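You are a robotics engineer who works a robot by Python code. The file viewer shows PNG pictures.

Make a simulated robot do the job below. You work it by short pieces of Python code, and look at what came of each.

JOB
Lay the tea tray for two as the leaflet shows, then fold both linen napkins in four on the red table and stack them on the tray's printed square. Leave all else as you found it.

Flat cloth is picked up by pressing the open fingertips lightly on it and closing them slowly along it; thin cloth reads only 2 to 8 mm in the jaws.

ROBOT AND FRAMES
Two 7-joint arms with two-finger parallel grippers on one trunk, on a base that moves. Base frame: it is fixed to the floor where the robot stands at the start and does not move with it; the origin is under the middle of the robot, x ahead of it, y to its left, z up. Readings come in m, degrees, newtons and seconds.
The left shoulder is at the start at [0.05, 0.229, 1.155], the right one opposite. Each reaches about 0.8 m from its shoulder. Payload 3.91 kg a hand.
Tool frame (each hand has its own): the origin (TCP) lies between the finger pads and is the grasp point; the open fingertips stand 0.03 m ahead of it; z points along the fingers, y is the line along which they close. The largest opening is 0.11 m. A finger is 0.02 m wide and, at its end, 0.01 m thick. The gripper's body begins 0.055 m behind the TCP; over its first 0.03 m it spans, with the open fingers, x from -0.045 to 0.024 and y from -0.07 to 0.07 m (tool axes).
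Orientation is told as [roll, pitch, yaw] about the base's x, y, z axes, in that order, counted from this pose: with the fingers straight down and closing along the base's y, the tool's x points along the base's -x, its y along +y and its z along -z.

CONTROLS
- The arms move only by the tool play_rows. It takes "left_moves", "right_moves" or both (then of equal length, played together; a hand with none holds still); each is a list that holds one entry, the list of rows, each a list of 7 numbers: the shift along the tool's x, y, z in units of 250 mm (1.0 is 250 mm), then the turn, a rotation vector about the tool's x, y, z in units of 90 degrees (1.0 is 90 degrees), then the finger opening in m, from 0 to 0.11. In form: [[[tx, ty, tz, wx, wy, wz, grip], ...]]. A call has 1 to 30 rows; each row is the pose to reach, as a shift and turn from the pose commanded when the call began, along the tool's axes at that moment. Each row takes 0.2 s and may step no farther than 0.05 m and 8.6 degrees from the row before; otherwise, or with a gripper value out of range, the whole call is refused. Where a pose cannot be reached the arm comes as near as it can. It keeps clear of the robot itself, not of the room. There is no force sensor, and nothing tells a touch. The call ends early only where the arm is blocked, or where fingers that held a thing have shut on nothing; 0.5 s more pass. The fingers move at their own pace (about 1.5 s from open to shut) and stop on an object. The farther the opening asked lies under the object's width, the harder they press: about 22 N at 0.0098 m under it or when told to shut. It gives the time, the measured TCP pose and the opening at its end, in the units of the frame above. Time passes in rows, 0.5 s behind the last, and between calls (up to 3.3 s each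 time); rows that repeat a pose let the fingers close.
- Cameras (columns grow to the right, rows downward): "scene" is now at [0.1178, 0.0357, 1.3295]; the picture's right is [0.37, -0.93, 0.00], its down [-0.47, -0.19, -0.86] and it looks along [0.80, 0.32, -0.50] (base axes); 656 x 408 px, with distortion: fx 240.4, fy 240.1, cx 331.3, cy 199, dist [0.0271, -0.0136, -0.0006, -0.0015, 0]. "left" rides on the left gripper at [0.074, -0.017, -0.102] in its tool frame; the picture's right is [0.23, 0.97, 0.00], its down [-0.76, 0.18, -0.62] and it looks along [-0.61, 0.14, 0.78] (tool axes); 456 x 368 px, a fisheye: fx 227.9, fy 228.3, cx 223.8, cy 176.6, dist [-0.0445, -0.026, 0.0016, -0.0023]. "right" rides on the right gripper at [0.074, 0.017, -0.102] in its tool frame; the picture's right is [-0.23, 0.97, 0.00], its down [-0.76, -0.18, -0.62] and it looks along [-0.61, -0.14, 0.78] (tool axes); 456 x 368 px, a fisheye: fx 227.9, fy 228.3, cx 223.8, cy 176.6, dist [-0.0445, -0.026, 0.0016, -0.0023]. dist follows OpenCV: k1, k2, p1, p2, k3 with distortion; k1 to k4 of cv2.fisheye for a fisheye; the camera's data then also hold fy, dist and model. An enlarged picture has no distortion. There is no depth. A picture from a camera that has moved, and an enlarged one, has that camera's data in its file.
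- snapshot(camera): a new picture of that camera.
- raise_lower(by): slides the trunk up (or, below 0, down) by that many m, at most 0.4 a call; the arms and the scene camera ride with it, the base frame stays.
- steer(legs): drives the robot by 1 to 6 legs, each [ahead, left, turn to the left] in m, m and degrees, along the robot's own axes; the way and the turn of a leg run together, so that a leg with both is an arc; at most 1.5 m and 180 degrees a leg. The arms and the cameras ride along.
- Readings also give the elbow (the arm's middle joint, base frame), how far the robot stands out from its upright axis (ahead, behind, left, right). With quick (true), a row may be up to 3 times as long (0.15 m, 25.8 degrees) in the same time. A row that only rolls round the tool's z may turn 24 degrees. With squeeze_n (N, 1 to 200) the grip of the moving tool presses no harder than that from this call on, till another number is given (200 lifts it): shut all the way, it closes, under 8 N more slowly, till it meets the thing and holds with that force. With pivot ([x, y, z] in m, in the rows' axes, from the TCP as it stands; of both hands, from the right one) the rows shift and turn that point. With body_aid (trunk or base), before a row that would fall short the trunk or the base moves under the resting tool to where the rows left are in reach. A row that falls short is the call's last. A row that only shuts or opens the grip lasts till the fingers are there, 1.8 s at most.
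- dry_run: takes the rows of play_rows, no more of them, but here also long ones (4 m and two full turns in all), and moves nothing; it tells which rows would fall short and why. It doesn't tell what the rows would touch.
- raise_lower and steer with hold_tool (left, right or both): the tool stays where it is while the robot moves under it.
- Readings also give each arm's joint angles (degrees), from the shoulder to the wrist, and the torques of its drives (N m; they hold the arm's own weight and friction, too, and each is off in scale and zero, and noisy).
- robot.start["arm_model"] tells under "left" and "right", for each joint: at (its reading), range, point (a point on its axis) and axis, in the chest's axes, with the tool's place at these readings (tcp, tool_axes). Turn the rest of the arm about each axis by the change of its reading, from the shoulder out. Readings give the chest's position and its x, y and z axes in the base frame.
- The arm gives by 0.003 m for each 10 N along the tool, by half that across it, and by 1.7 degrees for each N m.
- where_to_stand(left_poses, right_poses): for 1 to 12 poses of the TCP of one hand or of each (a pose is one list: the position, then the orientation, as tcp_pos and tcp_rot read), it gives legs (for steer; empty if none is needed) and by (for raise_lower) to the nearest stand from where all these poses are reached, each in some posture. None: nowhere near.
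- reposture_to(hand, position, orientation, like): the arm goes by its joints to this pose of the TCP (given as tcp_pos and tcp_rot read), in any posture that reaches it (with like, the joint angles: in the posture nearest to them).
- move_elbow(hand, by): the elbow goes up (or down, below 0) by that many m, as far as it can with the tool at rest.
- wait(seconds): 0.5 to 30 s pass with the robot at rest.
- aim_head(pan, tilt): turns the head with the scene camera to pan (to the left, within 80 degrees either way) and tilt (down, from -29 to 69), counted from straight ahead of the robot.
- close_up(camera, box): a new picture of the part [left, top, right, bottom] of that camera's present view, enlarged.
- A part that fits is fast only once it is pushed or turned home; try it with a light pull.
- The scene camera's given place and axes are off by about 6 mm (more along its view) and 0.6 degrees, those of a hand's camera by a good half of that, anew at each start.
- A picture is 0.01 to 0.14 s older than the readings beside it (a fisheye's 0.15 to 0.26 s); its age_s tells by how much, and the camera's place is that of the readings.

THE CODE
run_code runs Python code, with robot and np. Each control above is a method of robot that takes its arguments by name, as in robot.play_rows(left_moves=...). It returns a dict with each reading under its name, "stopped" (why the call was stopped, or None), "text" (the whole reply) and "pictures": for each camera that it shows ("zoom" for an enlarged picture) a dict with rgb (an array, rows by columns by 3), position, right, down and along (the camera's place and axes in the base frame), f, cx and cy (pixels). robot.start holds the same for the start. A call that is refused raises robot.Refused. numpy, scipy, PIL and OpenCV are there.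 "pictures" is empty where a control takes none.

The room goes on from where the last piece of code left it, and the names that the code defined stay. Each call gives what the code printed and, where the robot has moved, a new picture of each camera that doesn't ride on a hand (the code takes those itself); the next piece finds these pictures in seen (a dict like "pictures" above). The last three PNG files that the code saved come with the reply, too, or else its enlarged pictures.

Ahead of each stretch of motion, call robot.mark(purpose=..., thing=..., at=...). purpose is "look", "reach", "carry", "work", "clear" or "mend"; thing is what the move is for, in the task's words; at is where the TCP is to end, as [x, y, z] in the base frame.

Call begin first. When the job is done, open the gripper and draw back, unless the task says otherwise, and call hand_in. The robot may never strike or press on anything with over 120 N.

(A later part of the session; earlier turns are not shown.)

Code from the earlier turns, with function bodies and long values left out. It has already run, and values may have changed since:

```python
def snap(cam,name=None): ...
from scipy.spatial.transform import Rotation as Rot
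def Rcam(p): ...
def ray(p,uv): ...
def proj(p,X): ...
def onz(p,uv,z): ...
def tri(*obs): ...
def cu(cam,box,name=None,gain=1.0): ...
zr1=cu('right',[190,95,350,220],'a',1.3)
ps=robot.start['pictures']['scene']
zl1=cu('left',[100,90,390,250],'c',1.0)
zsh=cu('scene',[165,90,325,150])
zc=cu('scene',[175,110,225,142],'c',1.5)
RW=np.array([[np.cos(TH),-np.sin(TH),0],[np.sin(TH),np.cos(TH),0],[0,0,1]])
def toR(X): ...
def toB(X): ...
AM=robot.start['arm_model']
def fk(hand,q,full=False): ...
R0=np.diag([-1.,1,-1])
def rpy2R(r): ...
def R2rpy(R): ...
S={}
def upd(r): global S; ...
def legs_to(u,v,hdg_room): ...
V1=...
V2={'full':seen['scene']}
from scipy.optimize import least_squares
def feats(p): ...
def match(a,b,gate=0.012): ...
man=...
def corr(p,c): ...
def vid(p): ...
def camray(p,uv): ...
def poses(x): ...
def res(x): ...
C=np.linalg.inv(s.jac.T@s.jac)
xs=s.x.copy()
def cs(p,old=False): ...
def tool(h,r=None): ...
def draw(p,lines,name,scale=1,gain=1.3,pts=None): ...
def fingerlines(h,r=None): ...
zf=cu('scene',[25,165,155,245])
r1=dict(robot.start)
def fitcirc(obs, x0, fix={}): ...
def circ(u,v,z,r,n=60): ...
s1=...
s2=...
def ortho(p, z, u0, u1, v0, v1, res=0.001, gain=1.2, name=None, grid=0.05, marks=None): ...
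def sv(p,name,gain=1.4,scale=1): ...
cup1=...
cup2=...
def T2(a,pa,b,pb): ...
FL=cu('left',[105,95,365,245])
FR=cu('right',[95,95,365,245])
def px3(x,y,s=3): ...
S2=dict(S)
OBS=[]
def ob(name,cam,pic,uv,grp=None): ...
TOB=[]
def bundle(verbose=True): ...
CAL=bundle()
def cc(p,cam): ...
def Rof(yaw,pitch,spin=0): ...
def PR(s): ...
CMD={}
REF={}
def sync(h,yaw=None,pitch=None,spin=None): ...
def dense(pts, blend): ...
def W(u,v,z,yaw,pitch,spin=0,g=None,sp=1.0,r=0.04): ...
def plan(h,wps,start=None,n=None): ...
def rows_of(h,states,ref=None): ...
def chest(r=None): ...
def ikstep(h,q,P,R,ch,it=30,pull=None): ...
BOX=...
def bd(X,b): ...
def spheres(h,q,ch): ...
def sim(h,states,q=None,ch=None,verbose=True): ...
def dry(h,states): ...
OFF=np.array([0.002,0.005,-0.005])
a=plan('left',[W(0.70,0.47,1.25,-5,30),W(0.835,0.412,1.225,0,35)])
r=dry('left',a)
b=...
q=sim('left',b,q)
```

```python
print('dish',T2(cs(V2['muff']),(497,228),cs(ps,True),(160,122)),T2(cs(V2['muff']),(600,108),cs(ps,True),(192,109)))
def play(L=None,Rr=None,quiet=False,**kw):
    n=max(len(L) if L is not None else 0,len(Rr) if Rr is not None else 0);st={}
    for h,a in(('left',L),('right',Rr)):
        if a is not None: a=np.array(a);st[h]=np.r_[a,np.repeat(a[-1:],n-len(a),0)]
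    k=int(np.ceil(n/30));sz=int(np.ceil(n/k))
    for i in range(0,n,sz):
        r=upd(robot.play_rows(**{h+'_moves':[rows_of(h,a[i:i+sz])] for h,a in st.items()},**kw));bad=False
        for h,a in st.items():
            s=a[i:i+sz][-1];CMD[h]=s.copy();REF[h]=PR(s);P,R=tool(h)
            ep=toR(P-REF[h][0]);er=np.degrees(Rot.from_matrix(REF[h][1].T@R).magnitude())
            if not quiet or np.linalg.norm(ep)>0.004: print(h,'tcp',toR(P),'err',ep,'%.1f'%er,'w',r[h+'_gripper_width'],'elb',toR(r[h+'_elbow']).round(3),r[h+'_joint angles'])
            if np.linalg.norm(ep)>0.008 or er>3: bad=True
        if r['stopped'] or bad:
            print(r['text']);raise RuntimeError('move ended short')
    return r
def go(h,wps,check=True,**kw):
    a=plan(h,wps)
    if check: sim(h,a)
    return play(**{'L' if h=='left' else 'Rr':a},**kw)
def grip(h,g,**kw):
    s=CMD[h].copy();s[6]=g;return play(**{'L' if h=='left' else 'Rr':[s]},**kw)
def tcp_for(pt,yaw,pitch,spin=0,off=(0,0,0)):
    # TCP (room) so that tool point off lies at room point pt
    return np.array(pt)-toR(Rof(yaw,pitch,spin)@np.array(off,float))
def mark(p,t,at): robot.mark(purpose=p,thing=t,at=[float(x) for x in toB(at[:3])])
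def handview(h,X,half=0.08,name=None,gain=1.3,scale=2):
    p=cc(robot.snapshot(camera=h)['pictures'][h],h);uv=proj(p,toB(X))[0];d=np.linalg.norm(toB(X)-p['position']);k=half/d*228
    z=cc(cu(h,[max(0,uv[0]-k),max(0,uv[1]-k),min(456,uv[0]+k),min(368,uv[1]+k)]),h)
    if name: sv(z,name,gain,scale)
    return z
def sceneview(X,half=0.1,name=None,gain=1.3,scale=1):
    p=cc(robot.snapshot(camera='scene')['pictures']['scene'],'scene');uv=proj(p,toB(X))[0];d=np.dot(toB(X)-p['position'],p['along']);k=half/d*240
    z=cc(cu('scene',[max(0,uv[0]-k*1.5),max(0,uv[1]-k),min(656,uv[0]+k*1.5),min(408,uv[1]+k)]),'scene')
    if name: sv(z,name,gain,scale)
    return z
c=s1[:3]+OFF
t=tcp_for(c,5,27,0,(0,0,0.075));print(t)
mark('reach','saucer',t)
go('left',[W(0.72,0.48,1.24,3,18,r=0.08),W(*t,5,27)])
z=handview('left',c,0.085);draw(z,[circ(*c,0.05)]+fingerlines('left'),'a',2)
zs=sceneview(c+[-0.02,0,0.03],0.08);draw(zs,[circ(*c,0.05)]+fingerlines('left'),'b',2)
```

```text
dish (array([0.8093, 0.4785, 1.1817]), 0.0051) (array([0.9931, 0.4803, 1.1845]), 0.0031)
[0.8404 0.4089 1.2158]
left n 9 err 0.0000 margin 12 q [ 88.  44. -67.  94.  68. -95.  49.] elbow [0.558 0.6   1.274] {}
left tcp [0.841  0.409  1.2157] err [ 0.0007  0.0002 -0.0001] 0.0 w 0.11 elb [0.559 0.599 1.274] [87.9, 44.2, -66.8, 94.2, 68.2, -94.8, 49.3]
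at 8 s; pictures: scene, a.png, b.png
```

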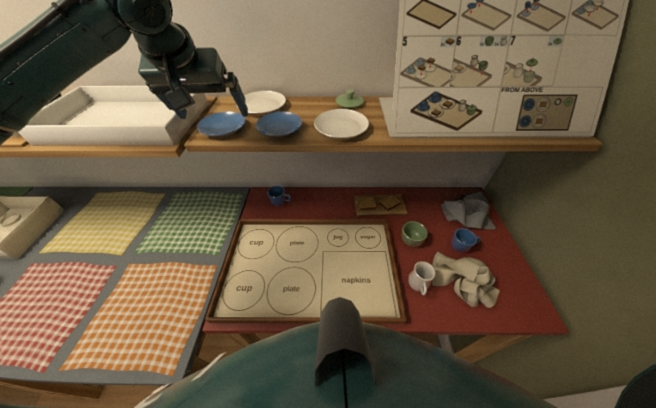

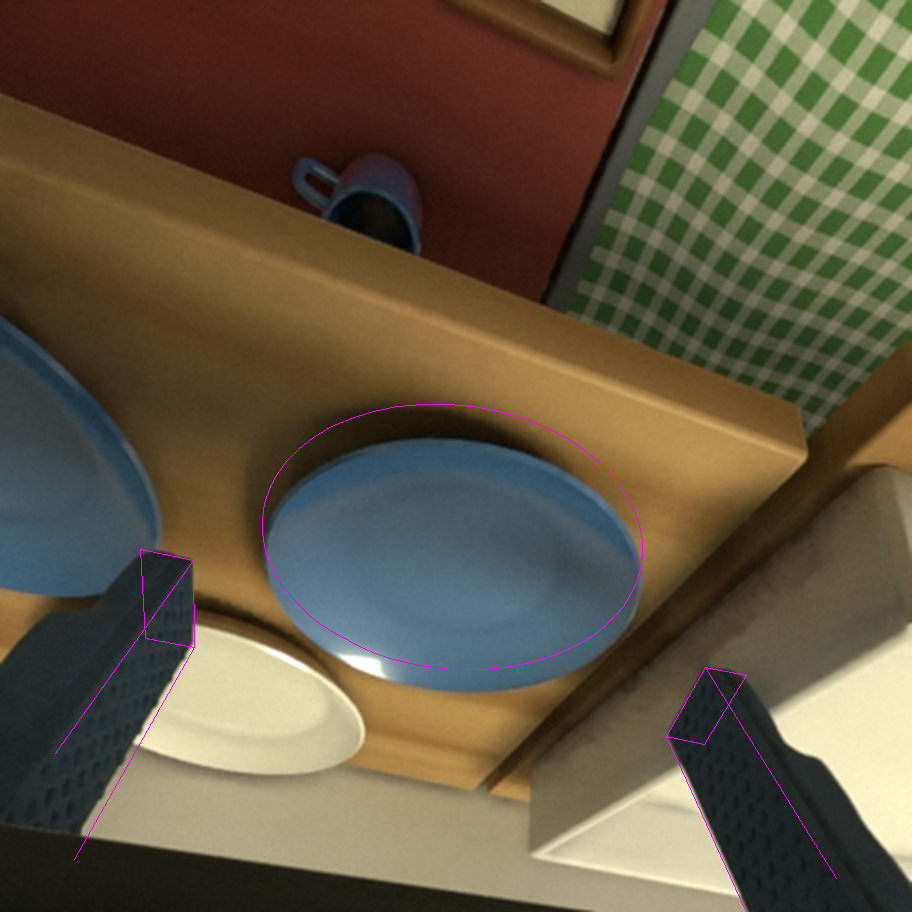

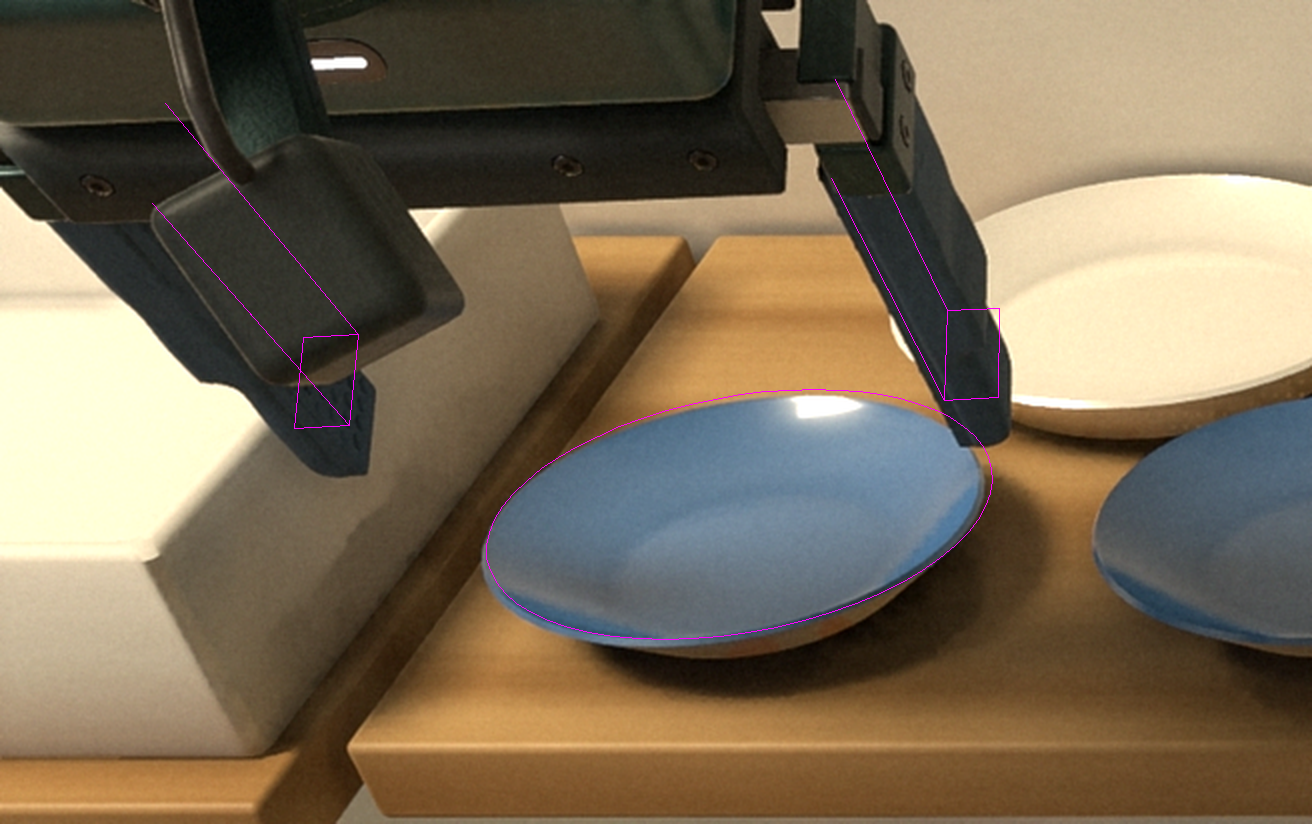

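```python
def P2(pts,s=2): return [px3(x,y,s) for x,y in pts]
f,e=fitcirc([(z,P2([(267,553),(430,438),(641,578),(480,691),(320,469),(560,470),(330,650),(590,657)]))],[*c,0.0498],{3:0.0498});print(f,e,f[:3]-s1[:3])
print(fitcirc([(z,P2([(267,553),(430,438),(641,578),(480,691),(320,469),(560,470),(330,650),(590,657)]))],[*c,0.0498]))
# add ties and refit
S3=dict(S)
def raw(p,cam):
    c_=CAL[cam];q=dict(p);R=Rcam(p)@Rot.from_rotvec(c_[:3]).as_matrix().T;q['right'],q['down'],q['along']=R.T;q['position']=p['position']-R@c_[3:];return q
zr_,zsr=raw(z,'left'),raw(zs,'scene')
for pt,uv in [((.01,.055,.03),(368,474)),((-.01,.055,.03),(376,387)),((.01,-.055,.03),(960,446))]: TOB.append(('left',S3,np.array(pt),'scene',zsr,px3(*uv,2),'L1'))
ob('shFL','scene',zsr,px3(348,746,2));ob('shFL','left',zr_,px3(808,457,2),'L1');ob('shFL','right',FR,px3(1274,452),'R0');ob('shFL','scene',zsh,(10,281))
ob('shBL','scene',zsr,px3(719,237,2));ob('shBL','left',zr_,px3(475,789,2),'L1');ob('shBL','scene',zc,(388,137))
ob('dishBR','scene',V2['muff'],(600,108));ob('dishBR','left',zr_,px3(531,855,2),'L1')
OBS[:]=[o for o in OBS if o[0] not in('grBR','yeFR','reBR','orBL','grFL')]
CAL=bundle()
z=cc(zr_,'left');zs=cc(zsr,'scene')
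pts=P2([(267,553),(430,438),(641,578),(480,691),(320,469),(560,470),(330,650),(590,657)])
f,e=fitcirc([(z,pts)],[*c,0.0498],{3:0.0498});print(f,e,f[:3]-s1[:3])
print(fitcirc([(zs,P2([(481,556),(815,395),(984,485),(680,648),(600,432),(880,592)]))],[*c,0.0498],{3:0.0498}))
```

```text
[0.878  0.4138 1.1541 0.0498] 0.36 [0.0057 0.0069 0.0001]
(array([ 0.738 ,  0.3796,  1.2668, -0.    ]), 0.0)
scene [-0.0781  0.0155  0.3954] [-0.0059 -0.0028  0.0028]
left [ 0.0283 -0.0032  0.2612] [-0.0026 -0.0018  0.0092]
right [-0.205   0.0592 -0.4751] [-0.0042 -0.0004  0.0029]
L0 [ 0.0841  0.205  -0.0101] [ 0.0005 -0.001  -0.0047]
L1 [ 0.1735 -0.015   0.0096] [-0.0002 -0.0006 -0.0063]
R0 [-0.073   0.      0.4367] [-0.0013  0.0008 -0.0003]
{'cupNT': [0.6524, 0.4029, 0.8025], 'napT': [0.6724, 0.1097, 0.8027], 'orBR': [0.7228, 0.5023, 0.7884], 'sqTL': [0.7602, 0.1995, 0.8027], 'sqTR': [0.7597, 0.017, 0.8027], 'tabFR': [0.5465, -0.3756, 0.7967]}
rms 0.6354883654474056 3.566504491435696 88
[0.8782 0.4137 1.1539 0.0498] 0.34 [ 0.0059  0.0068 -0.    ]
(array([0.8712, 0.4115, 1.1526, 0.0498]), 0.66)
at 8 s; pictures: none, as the robot has not moved
```

```python
cS=np.array([0.877,0.4135,1.1535])
t=tcp_for(cS,5,27,0,(0,0,0.021));t1=tcp_for(cS,5,27,0,(0,0,0.05))
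mark('reach','saucer',t)
go('left',[W(*t1,5,27,sp=0.5,r=0.01),W(*t,5,27,sp=0.3)])
zs=sceneview(cS+[-0.0,0,0.01],0.06,'b',1.4,2)
z=handview('left',cS,0.085,'a')
```

```text
left n 4 err 0.0000 margin 21 q [ 84.  43. -69.  89.  65. -89.  47.] elbow [0.563 0.594 1.257] {('body', 'dish'): (0.027, 3)}
left tcp [0.8671 0.4122 1.1728] err [-0.0004 -0.0004  0.0006] 0.1 w 0.11 elb [0.564 0.593 1.255] [83.6, 42.6, -68.4, 89.3, 64.5, -88.8, 46.8]
at 10 s; pictures: scene, b.png, a.png
```

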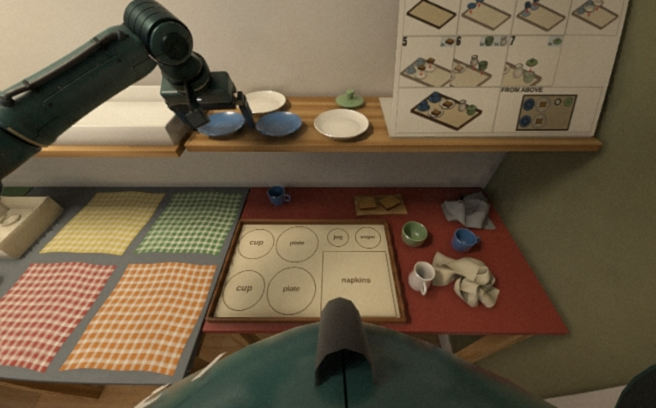

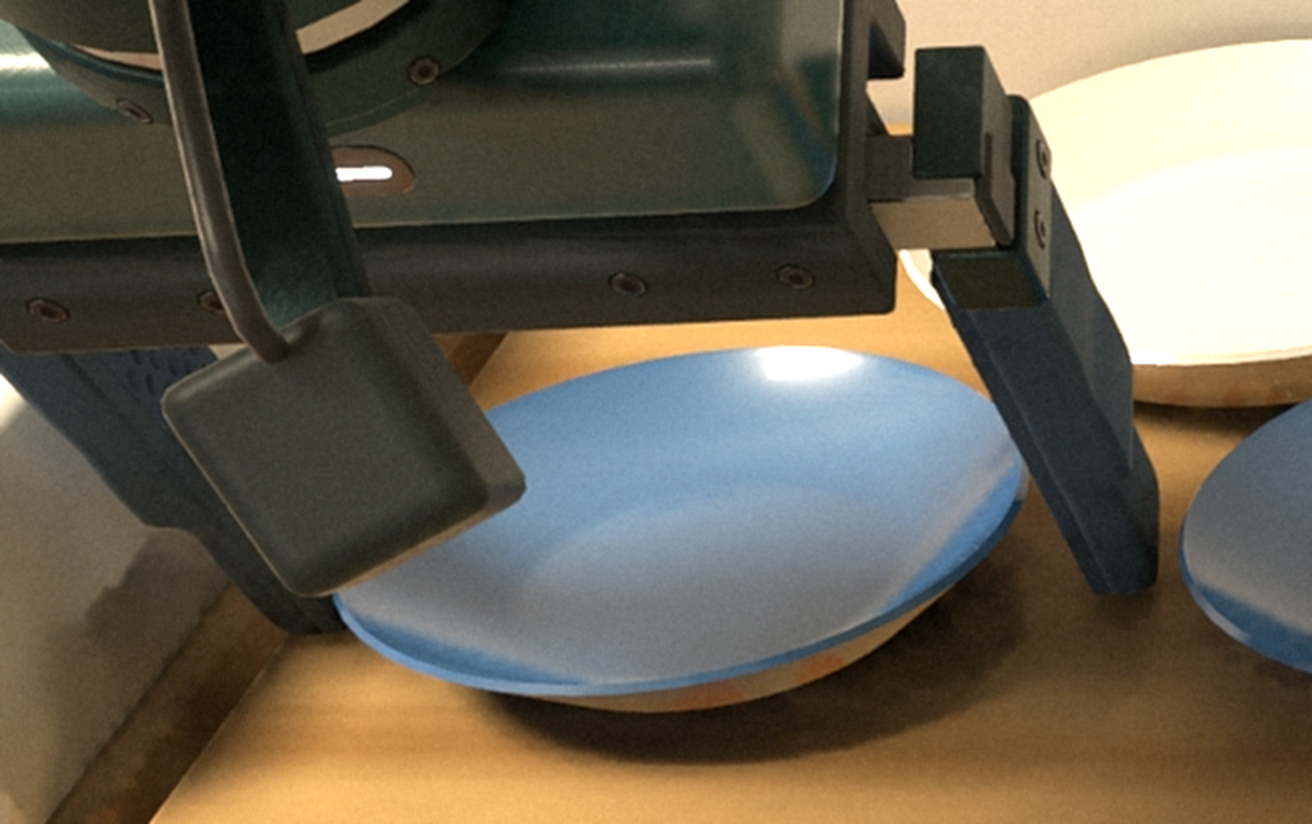

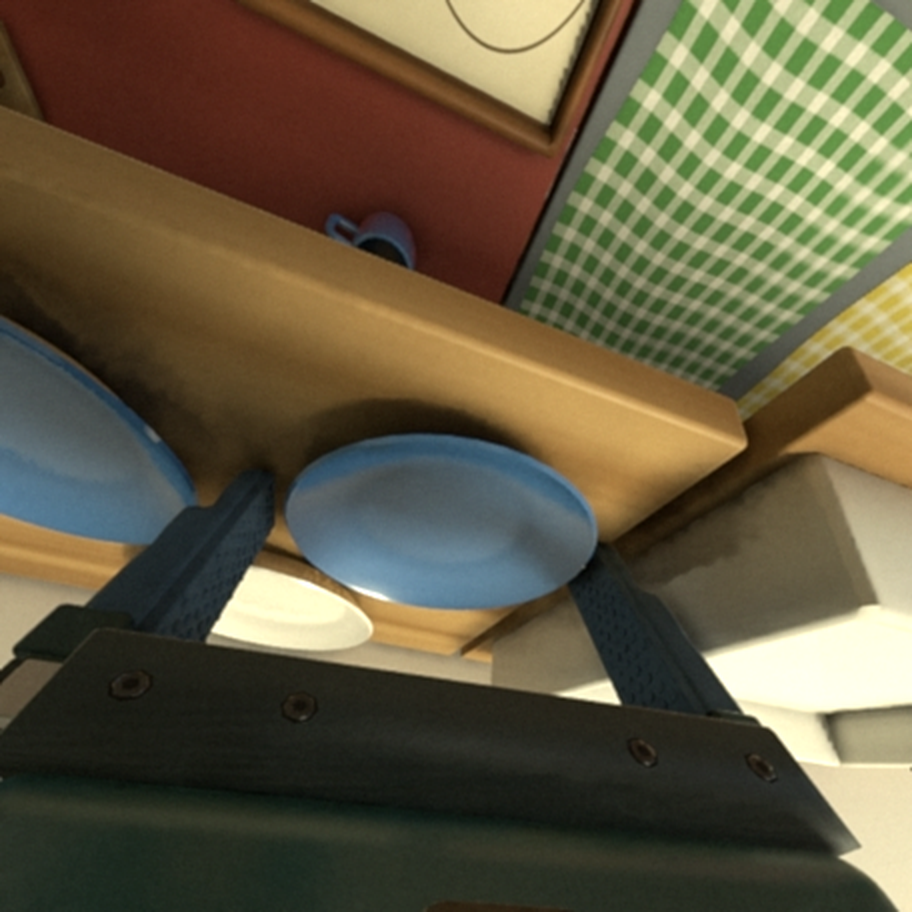

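```python
def intool(h,X):
    P,R=tool(h);return R.T@(toB(X[:3])-P)
f,e=fitcirc([(z,P2([(286,510),(420,433),(597,528),(450,609),(330,452),(530,458),(330,577),(560,587)]))],[*cS,0.0498],{3:0.0498});print(f,e,intool('left',f))
assert abs(intool('left',f)[0])<0.006 and intool('left',f)[2]<0.027
r=grip('left',0.085,squeeze_n=200)
assert 0.094<r['left_gripper_width']<0.103
s=CMD['left'];mark('carry','saucer',[0.79,0.41,0.84])
go('left',[W(s[0],s[1],s[2]+0.02,5,27,sp=0.4,r=0.015),W(s[0]-0.04,s[1],s[2]+0.03,5,27,sp=0.6)])
cH=f[:3]+[-0.04,0,0.03]
zs=sceneview(cH,0.06,'b',1.4,2)
z=handview('left',cH,0.075,'a')
```

```text
[0.8761 0.414  1.1559 0.0498] 0.42 [-0.0004  0.0009  0.0192]
left tcp [0.8672 0.4129 1.1731] err [-0.0003  0.0003  0.0009] 0.2 w 0.0985 elb [0.563 0.594 1.255] [83.6, 42.7, -68.4, 89.4, 64.5, -88.8, 46.8]
left n 4 err 0.0000 margin 21 q [ 86.  47. -66.  98.  68. -94.  51.] elbow [0.549 0.61  1.266] {}
left tcp [0.8279 0.4132 1.202 ] err [ 0.0004  0.0005 -0.0002] 0.1 w 0.0985 elb [0.548 0.611 1.268] [87.2, 47.1, -68.1, 98.3, 68.8, -93.6, 51.2]
at 12 s; pictures: scene, b.png, a.png
```

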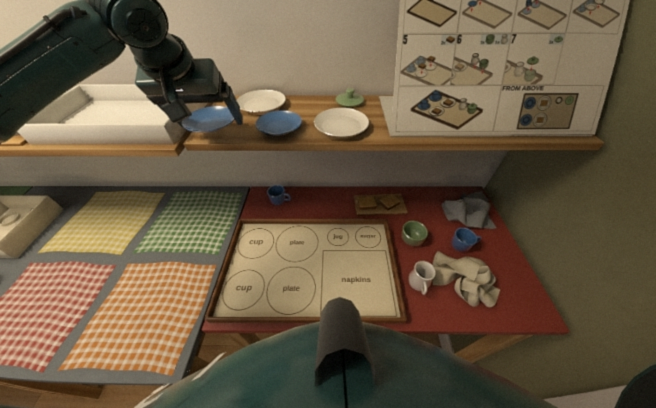

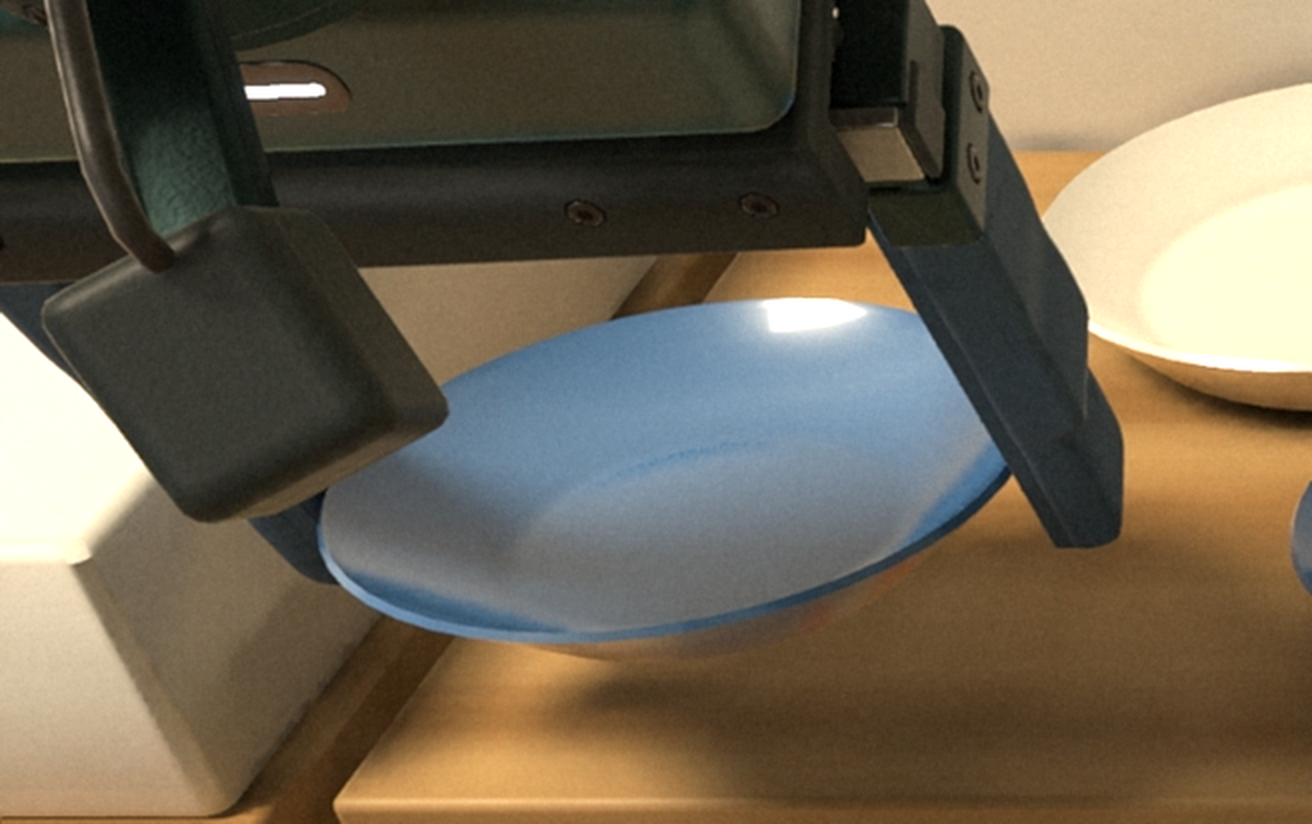

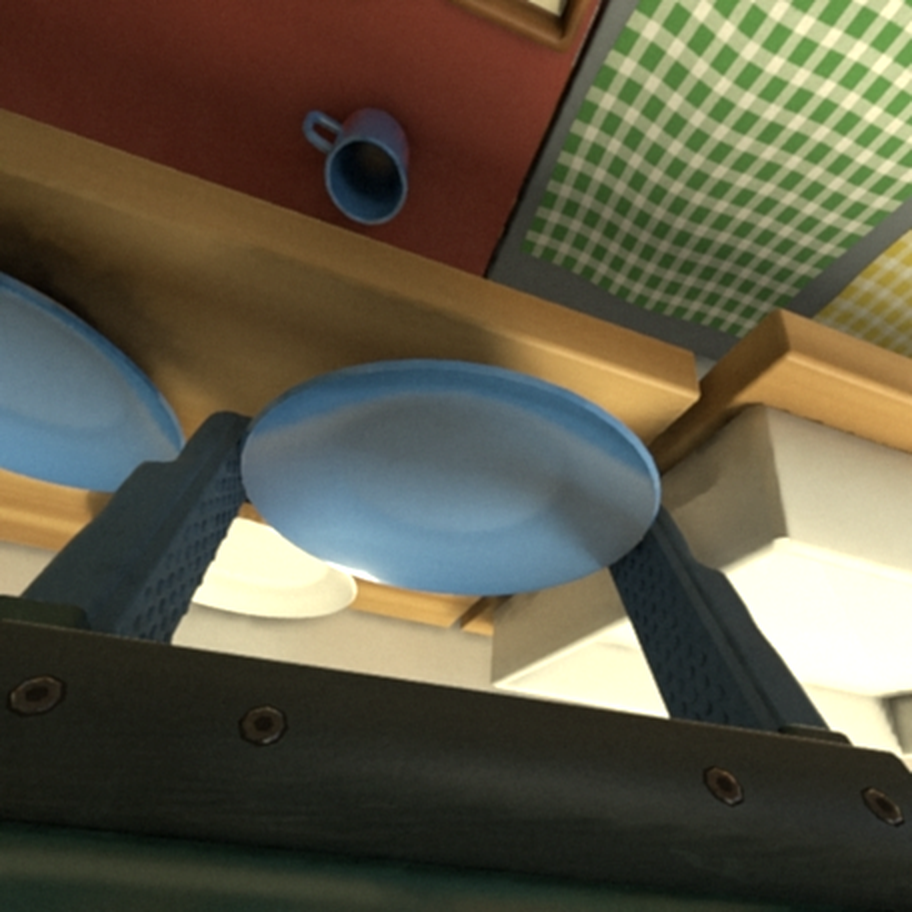

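```python
f,e=fitcirc([(z,P2([(241,460),(420,359),(661,497),(460,595),(300,383),(570,390),(310,553),(600,569)]))],[*cH,0.0498],{3:0.0498});print(f,e,intool('left',f));offS=intool('left',f)
print(S['chest position'])
tgt=np.array([0.792,0.401,0.808+0.018])
t=tcp_for(tgt+[0,0,0.035],-60,27,0,offS)
mark('carry','saucer',t)
go('left',[W(0.70,0.42,1.19,-8,27,r=0.04),W(0.70,0.43,0.96,-48,27,r=0.08),W(*t,-60,27)])
z=handview('left',tgt+[-0.03,0,-0.01],0.13)
MK=dict(cupN=(0.6486,0.3971,0.0526),cupF=(0.789,0.3961,0.0526),plN=(0.6479,0.274,0.0625),plF=(0.7879,0.2726,0.0627),jug=(0.809,0.1501,0.0327),sug=(0.8085,0.0584,0.0387))
def marks(d=(0,0,0)): return [circ(u+d[0],v+d[1],0.806+d[2],r) for u,v,r in MK.values()]
draw(z,marks((0.003,0.005,0.002)),'a',2,1.1)
zs=sceneview(tgt,0.1,'b',1.4,2)
```

```text
[0.8366 0.4143 1.1851 0.0498] 0.3 [-0.      0.0004  0.019 ]
[0.1963, 0.2553, 1.2721]
left n 13 err 0.0001 margin 15 q [ 55.  50. -80.  83.  86. -47. -35.] elbow [0.5   0.623 1.154] {('wrist', 'shelf'): (0.026, 12)}
left tcp [0.7874 0.4082 0.8771] err [ 0.0001 -0.0001 -0.0008] 0.3 w 0.0985 elb [0.5   0.621 1.153] [54.4, 50.0, -79.2, 82.2, 85.5, -46.9, -35.3]
at 15 s; pictures: scene, a.png, b.png
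```

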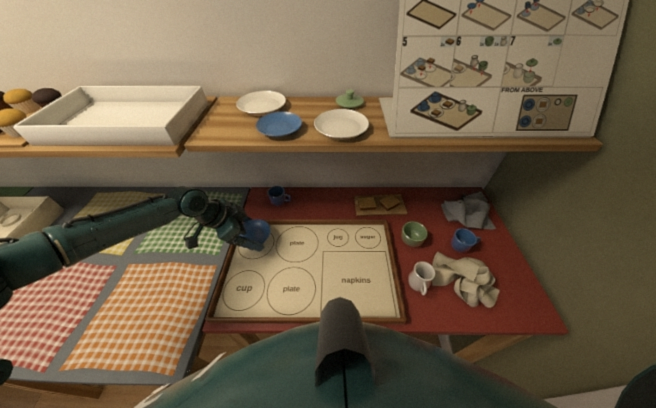

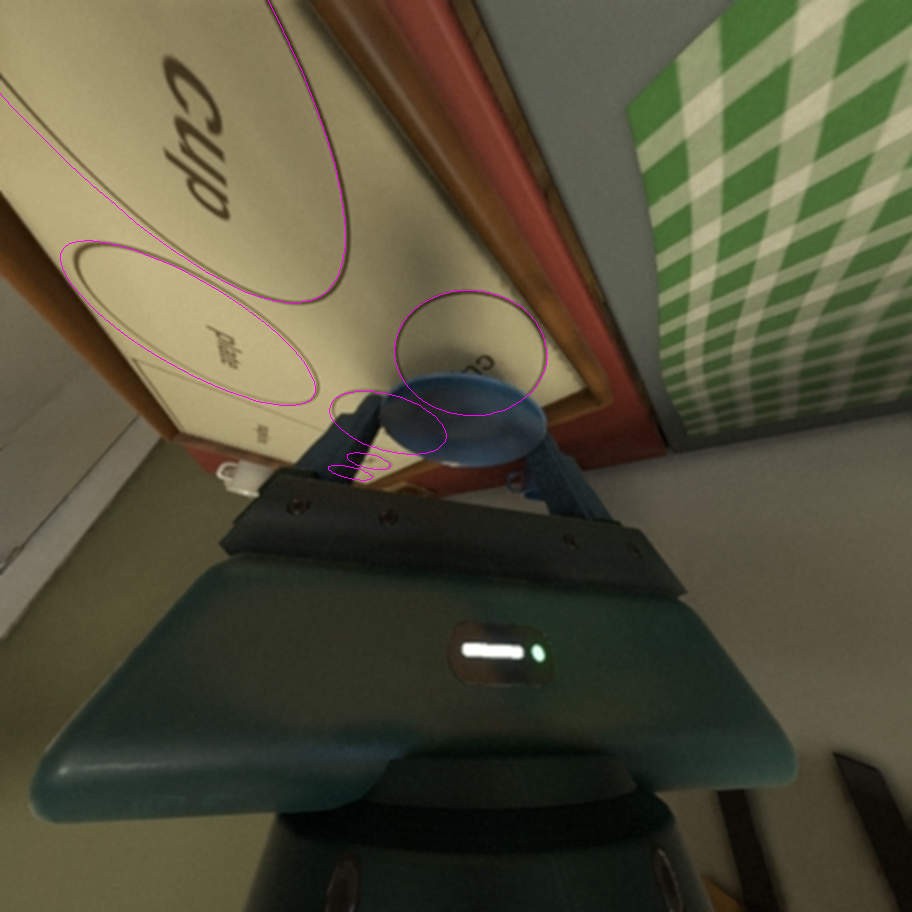

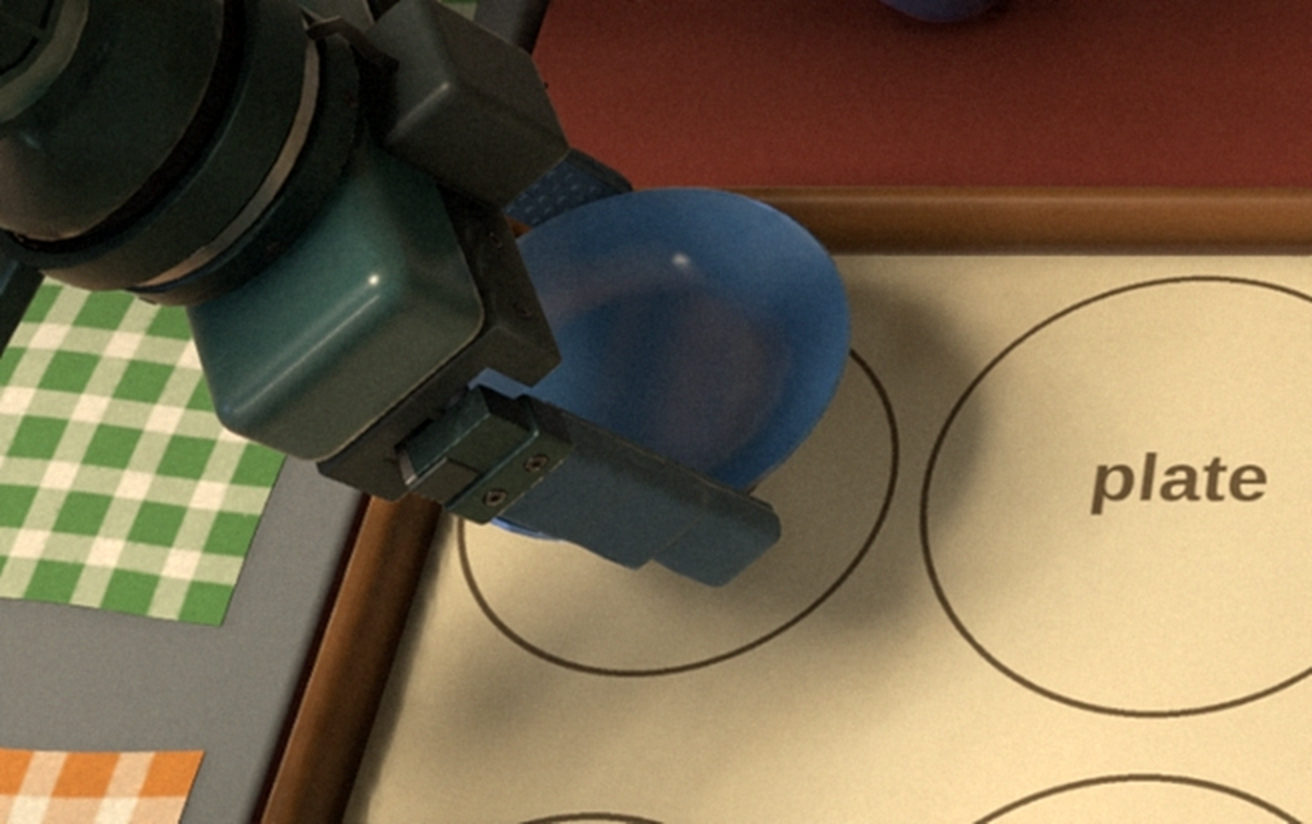

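```python
from scipy.ndimage import gaussian_filter,map_coordinates
from scipy.optimize import minimize
def trayfit(p,which,d0=(0.003,0.005,0.002),sq=False):
    g=np.log(p['rgb'].astype(float).mean(2)+8);out=np.array(d0,float)
    X0=np.vstack([circ(MK[k][0],MK[k][1],0.806,MK[k][2],n=200) for k in which])
    if sq:
        cs_=np.array([[0.76,0.1942,0.806],[0.7592,0.0117,0.806],[0.5814,0.0139,0.806],[0.5819,0.1963,0.806],[0.76,0.1942,0.806]])
        X0=np.vstack([X0]+[toB(np.linspace(cs_[i],cs_[i+1],80)) for i in range(4)])
    for sg in(2.5,1.5,0.8):
        D=np.clip(gaussian_filter(g,sg*2.5)-gaussian_filter(g,sg),-0.1,0.25)
        def f(d):
            uv=proj(p,X0+toB(d/1000));return -map_coordinates(D,[uv[:,1],uv[:,0]],order=1,cval=0).mean()
        s=minimize(f,out*1000,method='Nelder-Mead',options=dict(initial_simplex=out*1000+np.r_[np.zeros((1,3)),np.eye(3)*sg],xatol=0.03,fatol=1e-7));out=s.x/1000
    return out,round(-s.fun,3)
def hp(h): return cc(robot.snapshot(camera=h)['pictures'][h],h)
d,sc=trayfit(hp('left'),['cupN','cupF','plN']);print(d,sc,trayfit(z,['cupN','cupF']))
tgt=np.array([0.789+d[0],0.3961+d[1]-0.001,0.806+d[2]+0.0178])
t=tcp_for(tgt,-60,27,0,offS);print(t)
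assert abs(d[2])<0.006
mark('carry','saucer',t)
go('left',[W(t[0],t[1],t[2]+0.012,-60,27,sp=0.4,r=0.005),W(*t,-60,27,sp=0.15)])
print(S['left_joint torques'])
grip('left',0.11)
zs=sceneview(tgt,0.08,'b',1.4,2)
```

```text
[ 0.0042  0.003  -0.0019] 0.071 (array([ 0.004 ,  0.0027, -0.002 ]), np.float64(0.083))
[0.7884 0.4054 0.8388]
left n 4 err 0.0001 margin 63 q [ 51.  46. -80.  76.  86. -44. -39.] elbow [0.504 0.607 1.135] {('wrist', 'shelf'): (0.034, 0)}
left tcp [0.7892 0.4059 0.8403] err [0.0007 0.0005 0.0015] 0.3 w 0.0985 elb [0.502 0.607 1.135] [51.1, 46.3, -79.1, 76.1, 85.7, -43.7, -39.0]
[10.36, 2.36, 5.02, 1.34, 0.05, 0.32, 0.06]
left tcp [0.7883 0.4052 0.8405] err [-0.0002 -0.0002  0.0017] 0.3 w 0.1095 elb [0.502 0.607 1.135] [51.1, 46.3, -79.2, 76.2, 85.6, -43.8, -38.8]
at 16 s; pictures: scene, b.png
```

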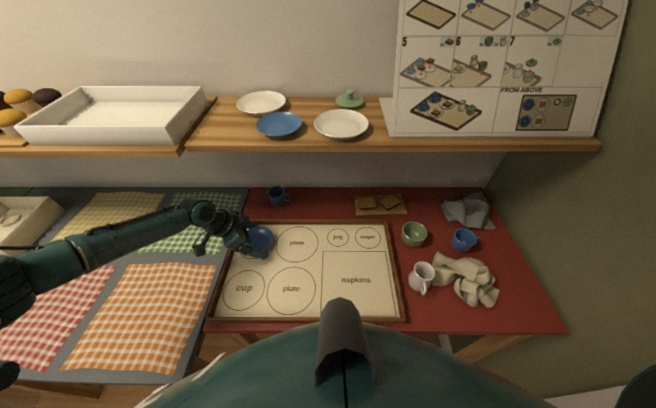

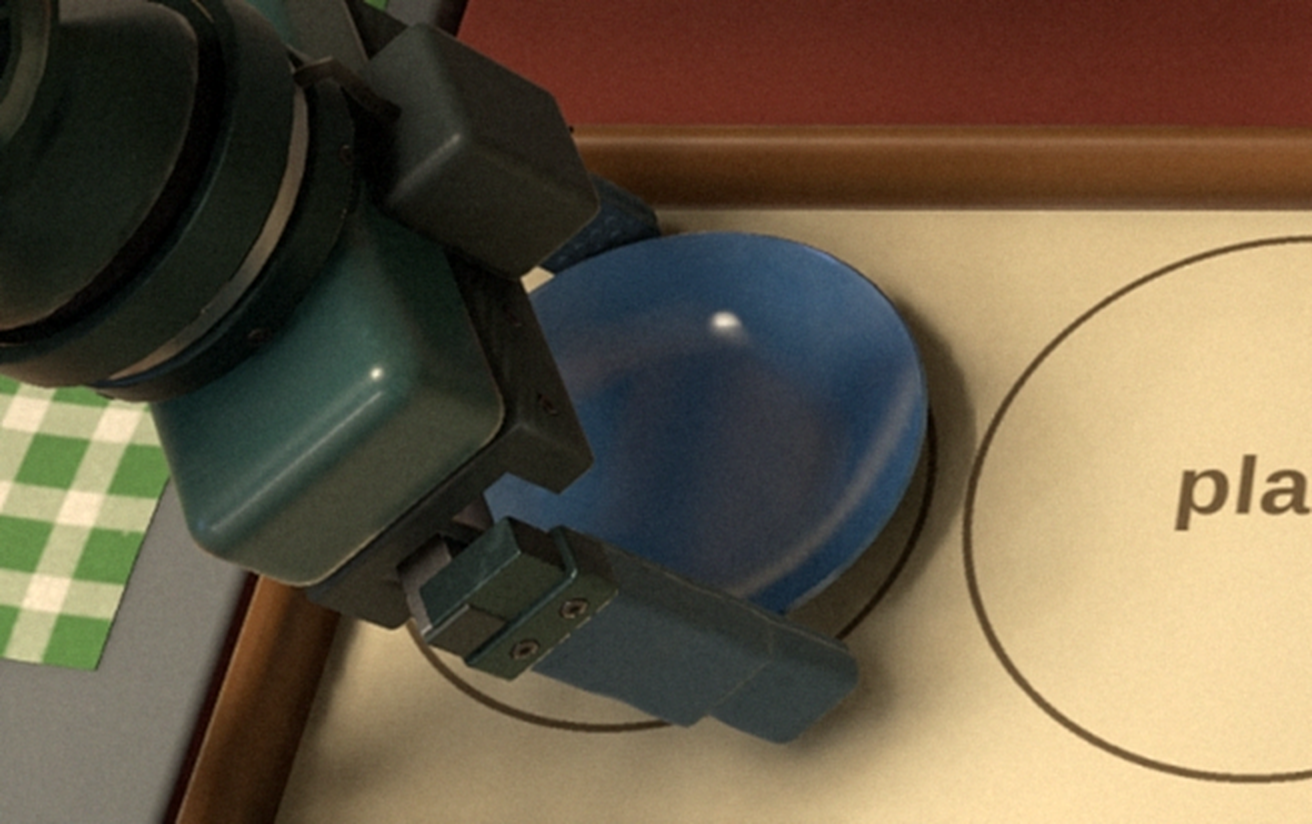

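```python
c=s2[:3]+[0.004,0.007,0.001]
t=tcp_for(c,0,27,0,(0,0,0.07));s=CMD['left']
mark('reach','saucer',t)
go('left',[W(s[0]-0.004,s[1]+0.003,s[2]+0.04,-60,27,sp=0.5,r=0.02),W(0.69,0.40,0.93,-48,27,r=0.06),W(0.69,0.33,1.22,-8,27,r=0.06),W(*t,0,27)])
z=handview('left',c,0.08);draw(z,[circ(*c,0.0498)],'a',2)
zs=sceneview([0.74,0.39,0.82],0.12);draw(zs,[circ(0.791,0.401,0.821,0.0498)],'b',1)
```

```text
left n 16 err 0.0001 margin 13 q [ 89.  28. -69.  90.  66. -97.  55.] elbow [0.606 0.525 1.279] {('wrist', 'shelf'): (0.034, 1)}
left tcp [0.8447 0.2892 1.2168] err [ 0.0004 -0.0003 -0.0002] 0.2 w 0.11 elb [0.607 0.525 1.278] [89.1, 27.7, -68.4, 89.7, 65.3, -96.9, 55.3]
at 20 s; pictures: scene, a.png, b.png
```

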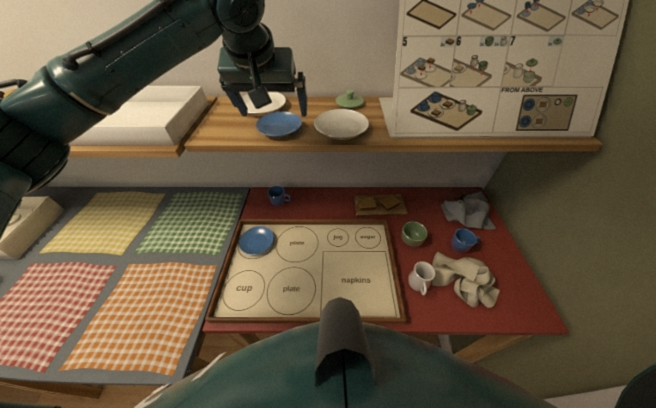

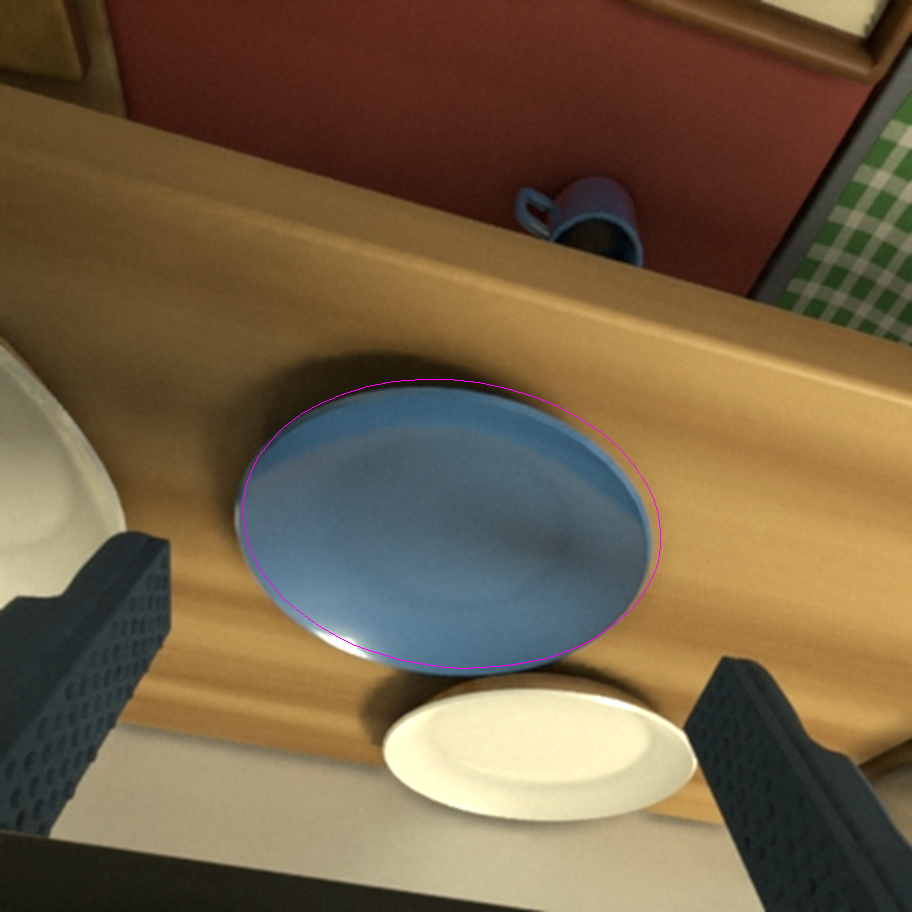

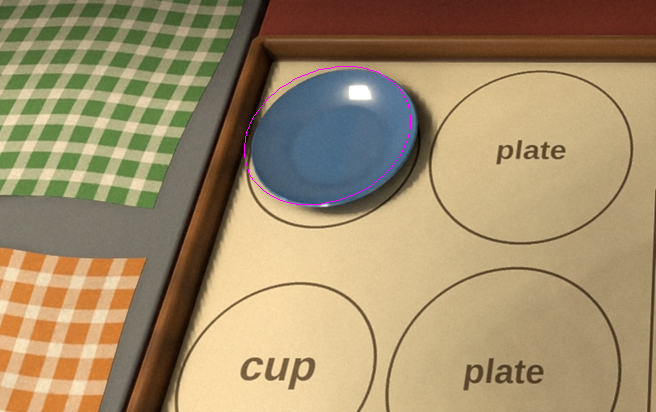

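```python
f,e=fitcirc([(z,P2([(235,512),(425,387),(653,547),(465,675),(290,424),(570,426),(320,638),(590,640)]))],[*c,0.0498],{3:0.0498});print(f,e)
cS=f[:3]+[-0.001,0,0.0]
t=tcp_for(cS,0,27,0,(0,0,0.021));t1=tcp_for(cS,0,27,0,(0,0,0.05))
mark('reach','saucer',t)
go('left',[W(*t1,0,27,sp=0.5,r=0.01),W(*t,0,27,sp=0.3)])
r=grip('left',0.085)
assert 0.094<r['left_gripper_width']<0.103
tgt=np.array([0.652,0.401,0.805+0.018])
t=tcp_for(tgt+[0,0,0.035],-58,27,0,offS);s=CMD['left']
mark('carry','saucer',t)
go('left',[W(s[0],s[1],s[2]+0.03,0,27,sp=0.4,r=0.02),W(0.69,0.32,1.20,-8,27,r=0.05),W(t[0]+0.005,t[1]-0.01,0.95,-50,27,r=0.06),W(*t,-58,27)])
z=handview('left',toR(tool('left')[0]+tool('left')[1]@offS),0.075,'a')
d,sc=trayfit(hp('left'),['cupN','plN'],(0.004,0.003,-0.001));print(d,sc)
zs=sceneview(tgt,0.1,'b',1.4,1)
```

```text
[0.8768 0.2878 1.1565 0.0498] 0.34
left n 4 err 0.0000 margin 19 q [ 85.  27. -71.  86.  62. -92.  54.] elbow [0.609 0.52  1.259] {}
left tcp [0.8663 0.2881 1.1748] err [ 0.      0.0003 -0.0004] 0.3 w 0.11 elb [0.609 0.521 1.262] [86.2, 27.0, -71.8, 86.0, 62.7, -90.8, 53.9]
left tcp [0.8663 0.288  1.1747] err [-0.      0.0002 -0.0005] 0.3 w 0.099 elb [0.609 0.521 1.262] [86.2, 26.9, -71.8, 86.0, 62.7, -90.8, 53.9]
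left n 15 err 0.0001 margin 10 q [ 46.  68. -85. 113.  64. -38. -10.] elbow [0.42  0.677 1.183] {}
left tcp [0.6471 0.4082 0.8744] err [ 0.0001  0.0001 -0.0005] 0.2 w 0.099 elb [0.42  0.677 1.184] [46.3, 68.2, -85.4, 112.9, 63.9, -37.4, -10.0]
[ 0.0038  0.0035 -0.0016] 0.072
at 25 s; pictures: scene, a.png, b.png
```

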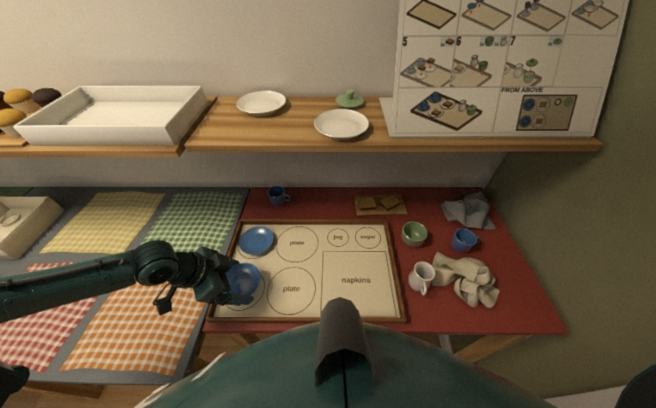

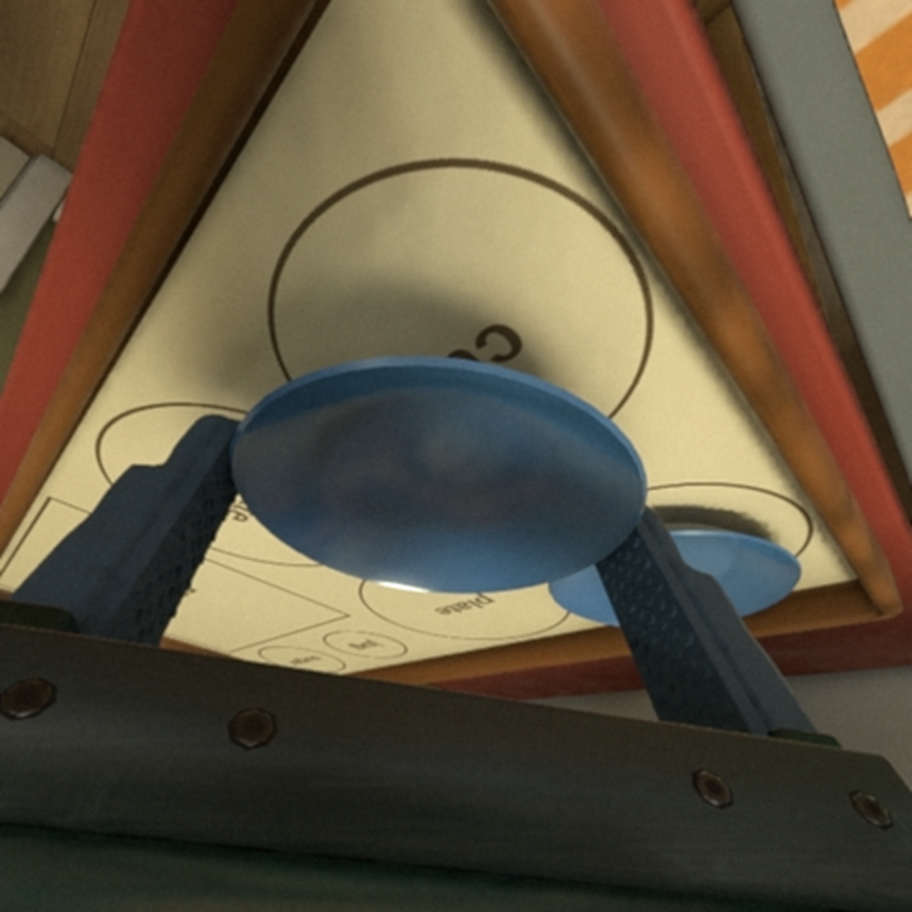

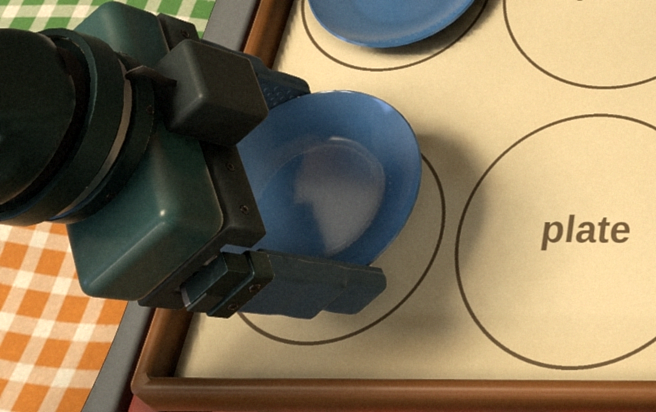

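```python
cH=toR(tool('left')[0]+tool('left')[1]@offS)
f,e=fitcirc([(z,P2([(232,455),(410,356),(647,495),(440,592),(290,381),(560,390),(300,548),(590,566)]))],[*cH,0.0498],{3:0.0498});offS=intool('left',f);print(offS,e)
tgt=np.array([0.6486+d[0],0.3971+d[1],0.806+d[2]+0.0175])
t=tcp_for(tgt,-58,27,0,offS)
mark('carry','saucer',t)
go('left',[W(t[0],t[1],t[2]+0.012,-58,27,sp=0.4,r=0.005),W(*t,-58,27,sp=0.15)])
grip('left',0.11)
zs=sceneview(tgt,0.08,'b',1.4,1)
def chz(dz=0,du=0,dv=0,dh=0):
    c,A=chest();return c+toB([du,dv,dz]),Rot.from_euler('z',dh,degrees=True).as_matrix()@A
c2=cup2[:3]+[0.004,0.003,-0.002-0.015];s=CMD['left']
for dz in(-0.08,-0.11,-0.14):
    tp=tcp_for(c2,35,40,0,(0,0,0.065));tg=tcp_for(c2,35,40,0,(0,0,0.017))
    a=plan('left',[W(s[0],s[1],s[2]+0.05,-58,27),W(0.78,0.35,0.91,0,38),W(*tp,35,40),W(*tg,35,40),W(tg[0],tg[1],tg[2]+0.06,35,40),W(0.78,0.39,0.90,50,40),W(0.78,0.39,0.86,50,40)])
    sim('left',a,ch=chz(dz))
c1=cup1[:3]+[0.002,0.005,-0.003-0.015]
tp=tcp_for(c1,55,32,0,(0,0,0.07));tg=tcp_for(c1,55,32,0,(0,0,0.017))
sync('right');print(CMD['right'])
a=plan('right',[W(0.62,-0.1,1.1,30,25),W(*tp,55,32),W(*tg,55,32)]);sim('right',a,ch=chz(-0.1))
```

```text
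[-0.0003 -0.0003  0.0219] 0.44
left n 4 err 0.0001 margin 33 q [ 44.  65. -87. 108.  63. -34. -12.] elbow [0.427 0.669 1.168] {}
left tcp [0.6478 0.4096 0.8417] err [0.0004 0.0002 0.0005] 0.3 w 0.099 elb [0.426 0.669 1.168] [43.5, 65.1, -86.4, 107.6, 62.3, -33.7, -11.2]
left tcp [0.6472 0.41   0.8405] err [-0.0002  0.0006 -0.0007] 0.3 w 0.11 elb [0.426 0.669 1.168] [43.5, 65.0, -86.5, 107.4, 62.9, -34.0, -11.5]
left n 21 err 0.0001 margin 10 q [  48.   32.  -70.   97.   17. -102.  105.] elbow [0.532 0.544 1.018] {('wrist', 'shelf'): (-0.002, 15), ('fore', 'shelf'): (0.016, 15)}
left n 21 err 0.0001 margin 7 q [  53.   33.  -72.  100.   21. -105.  106.] elbow [0.542 0.551 1.007] {('wrist', 'shelf'): (-0.002, 15), ('fore', 'shelf'): (0.018, 15)}
left n 21 err 0.0001 margin 5 q [  58.   34.  -73.  103.   26. -107.  106.] elbow [0.551 0.557 0.997] {('wrist', 'shelf'): (-0.002, 15), ('fore', 'shelf'): (0.02, 15)}
[ 0.6302  0.1762  1.5086 -0.3     0.      0.      0.11  ]
right n 20 err 0.0724 margin 0 q [  99.   63. -137.   82.  140.  -34.  -70.] elbow [ 0.479 -0.332  1.185] {('elbow', 'wall'): (-0.051, 13), ('fore', 'wall'): (-0.007, 16), ('upper', 'wall'): (0.031, 12), ('wrist', 'wall'): (0.015, 17)}
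at 27 s; pictures: scene, b.png
```

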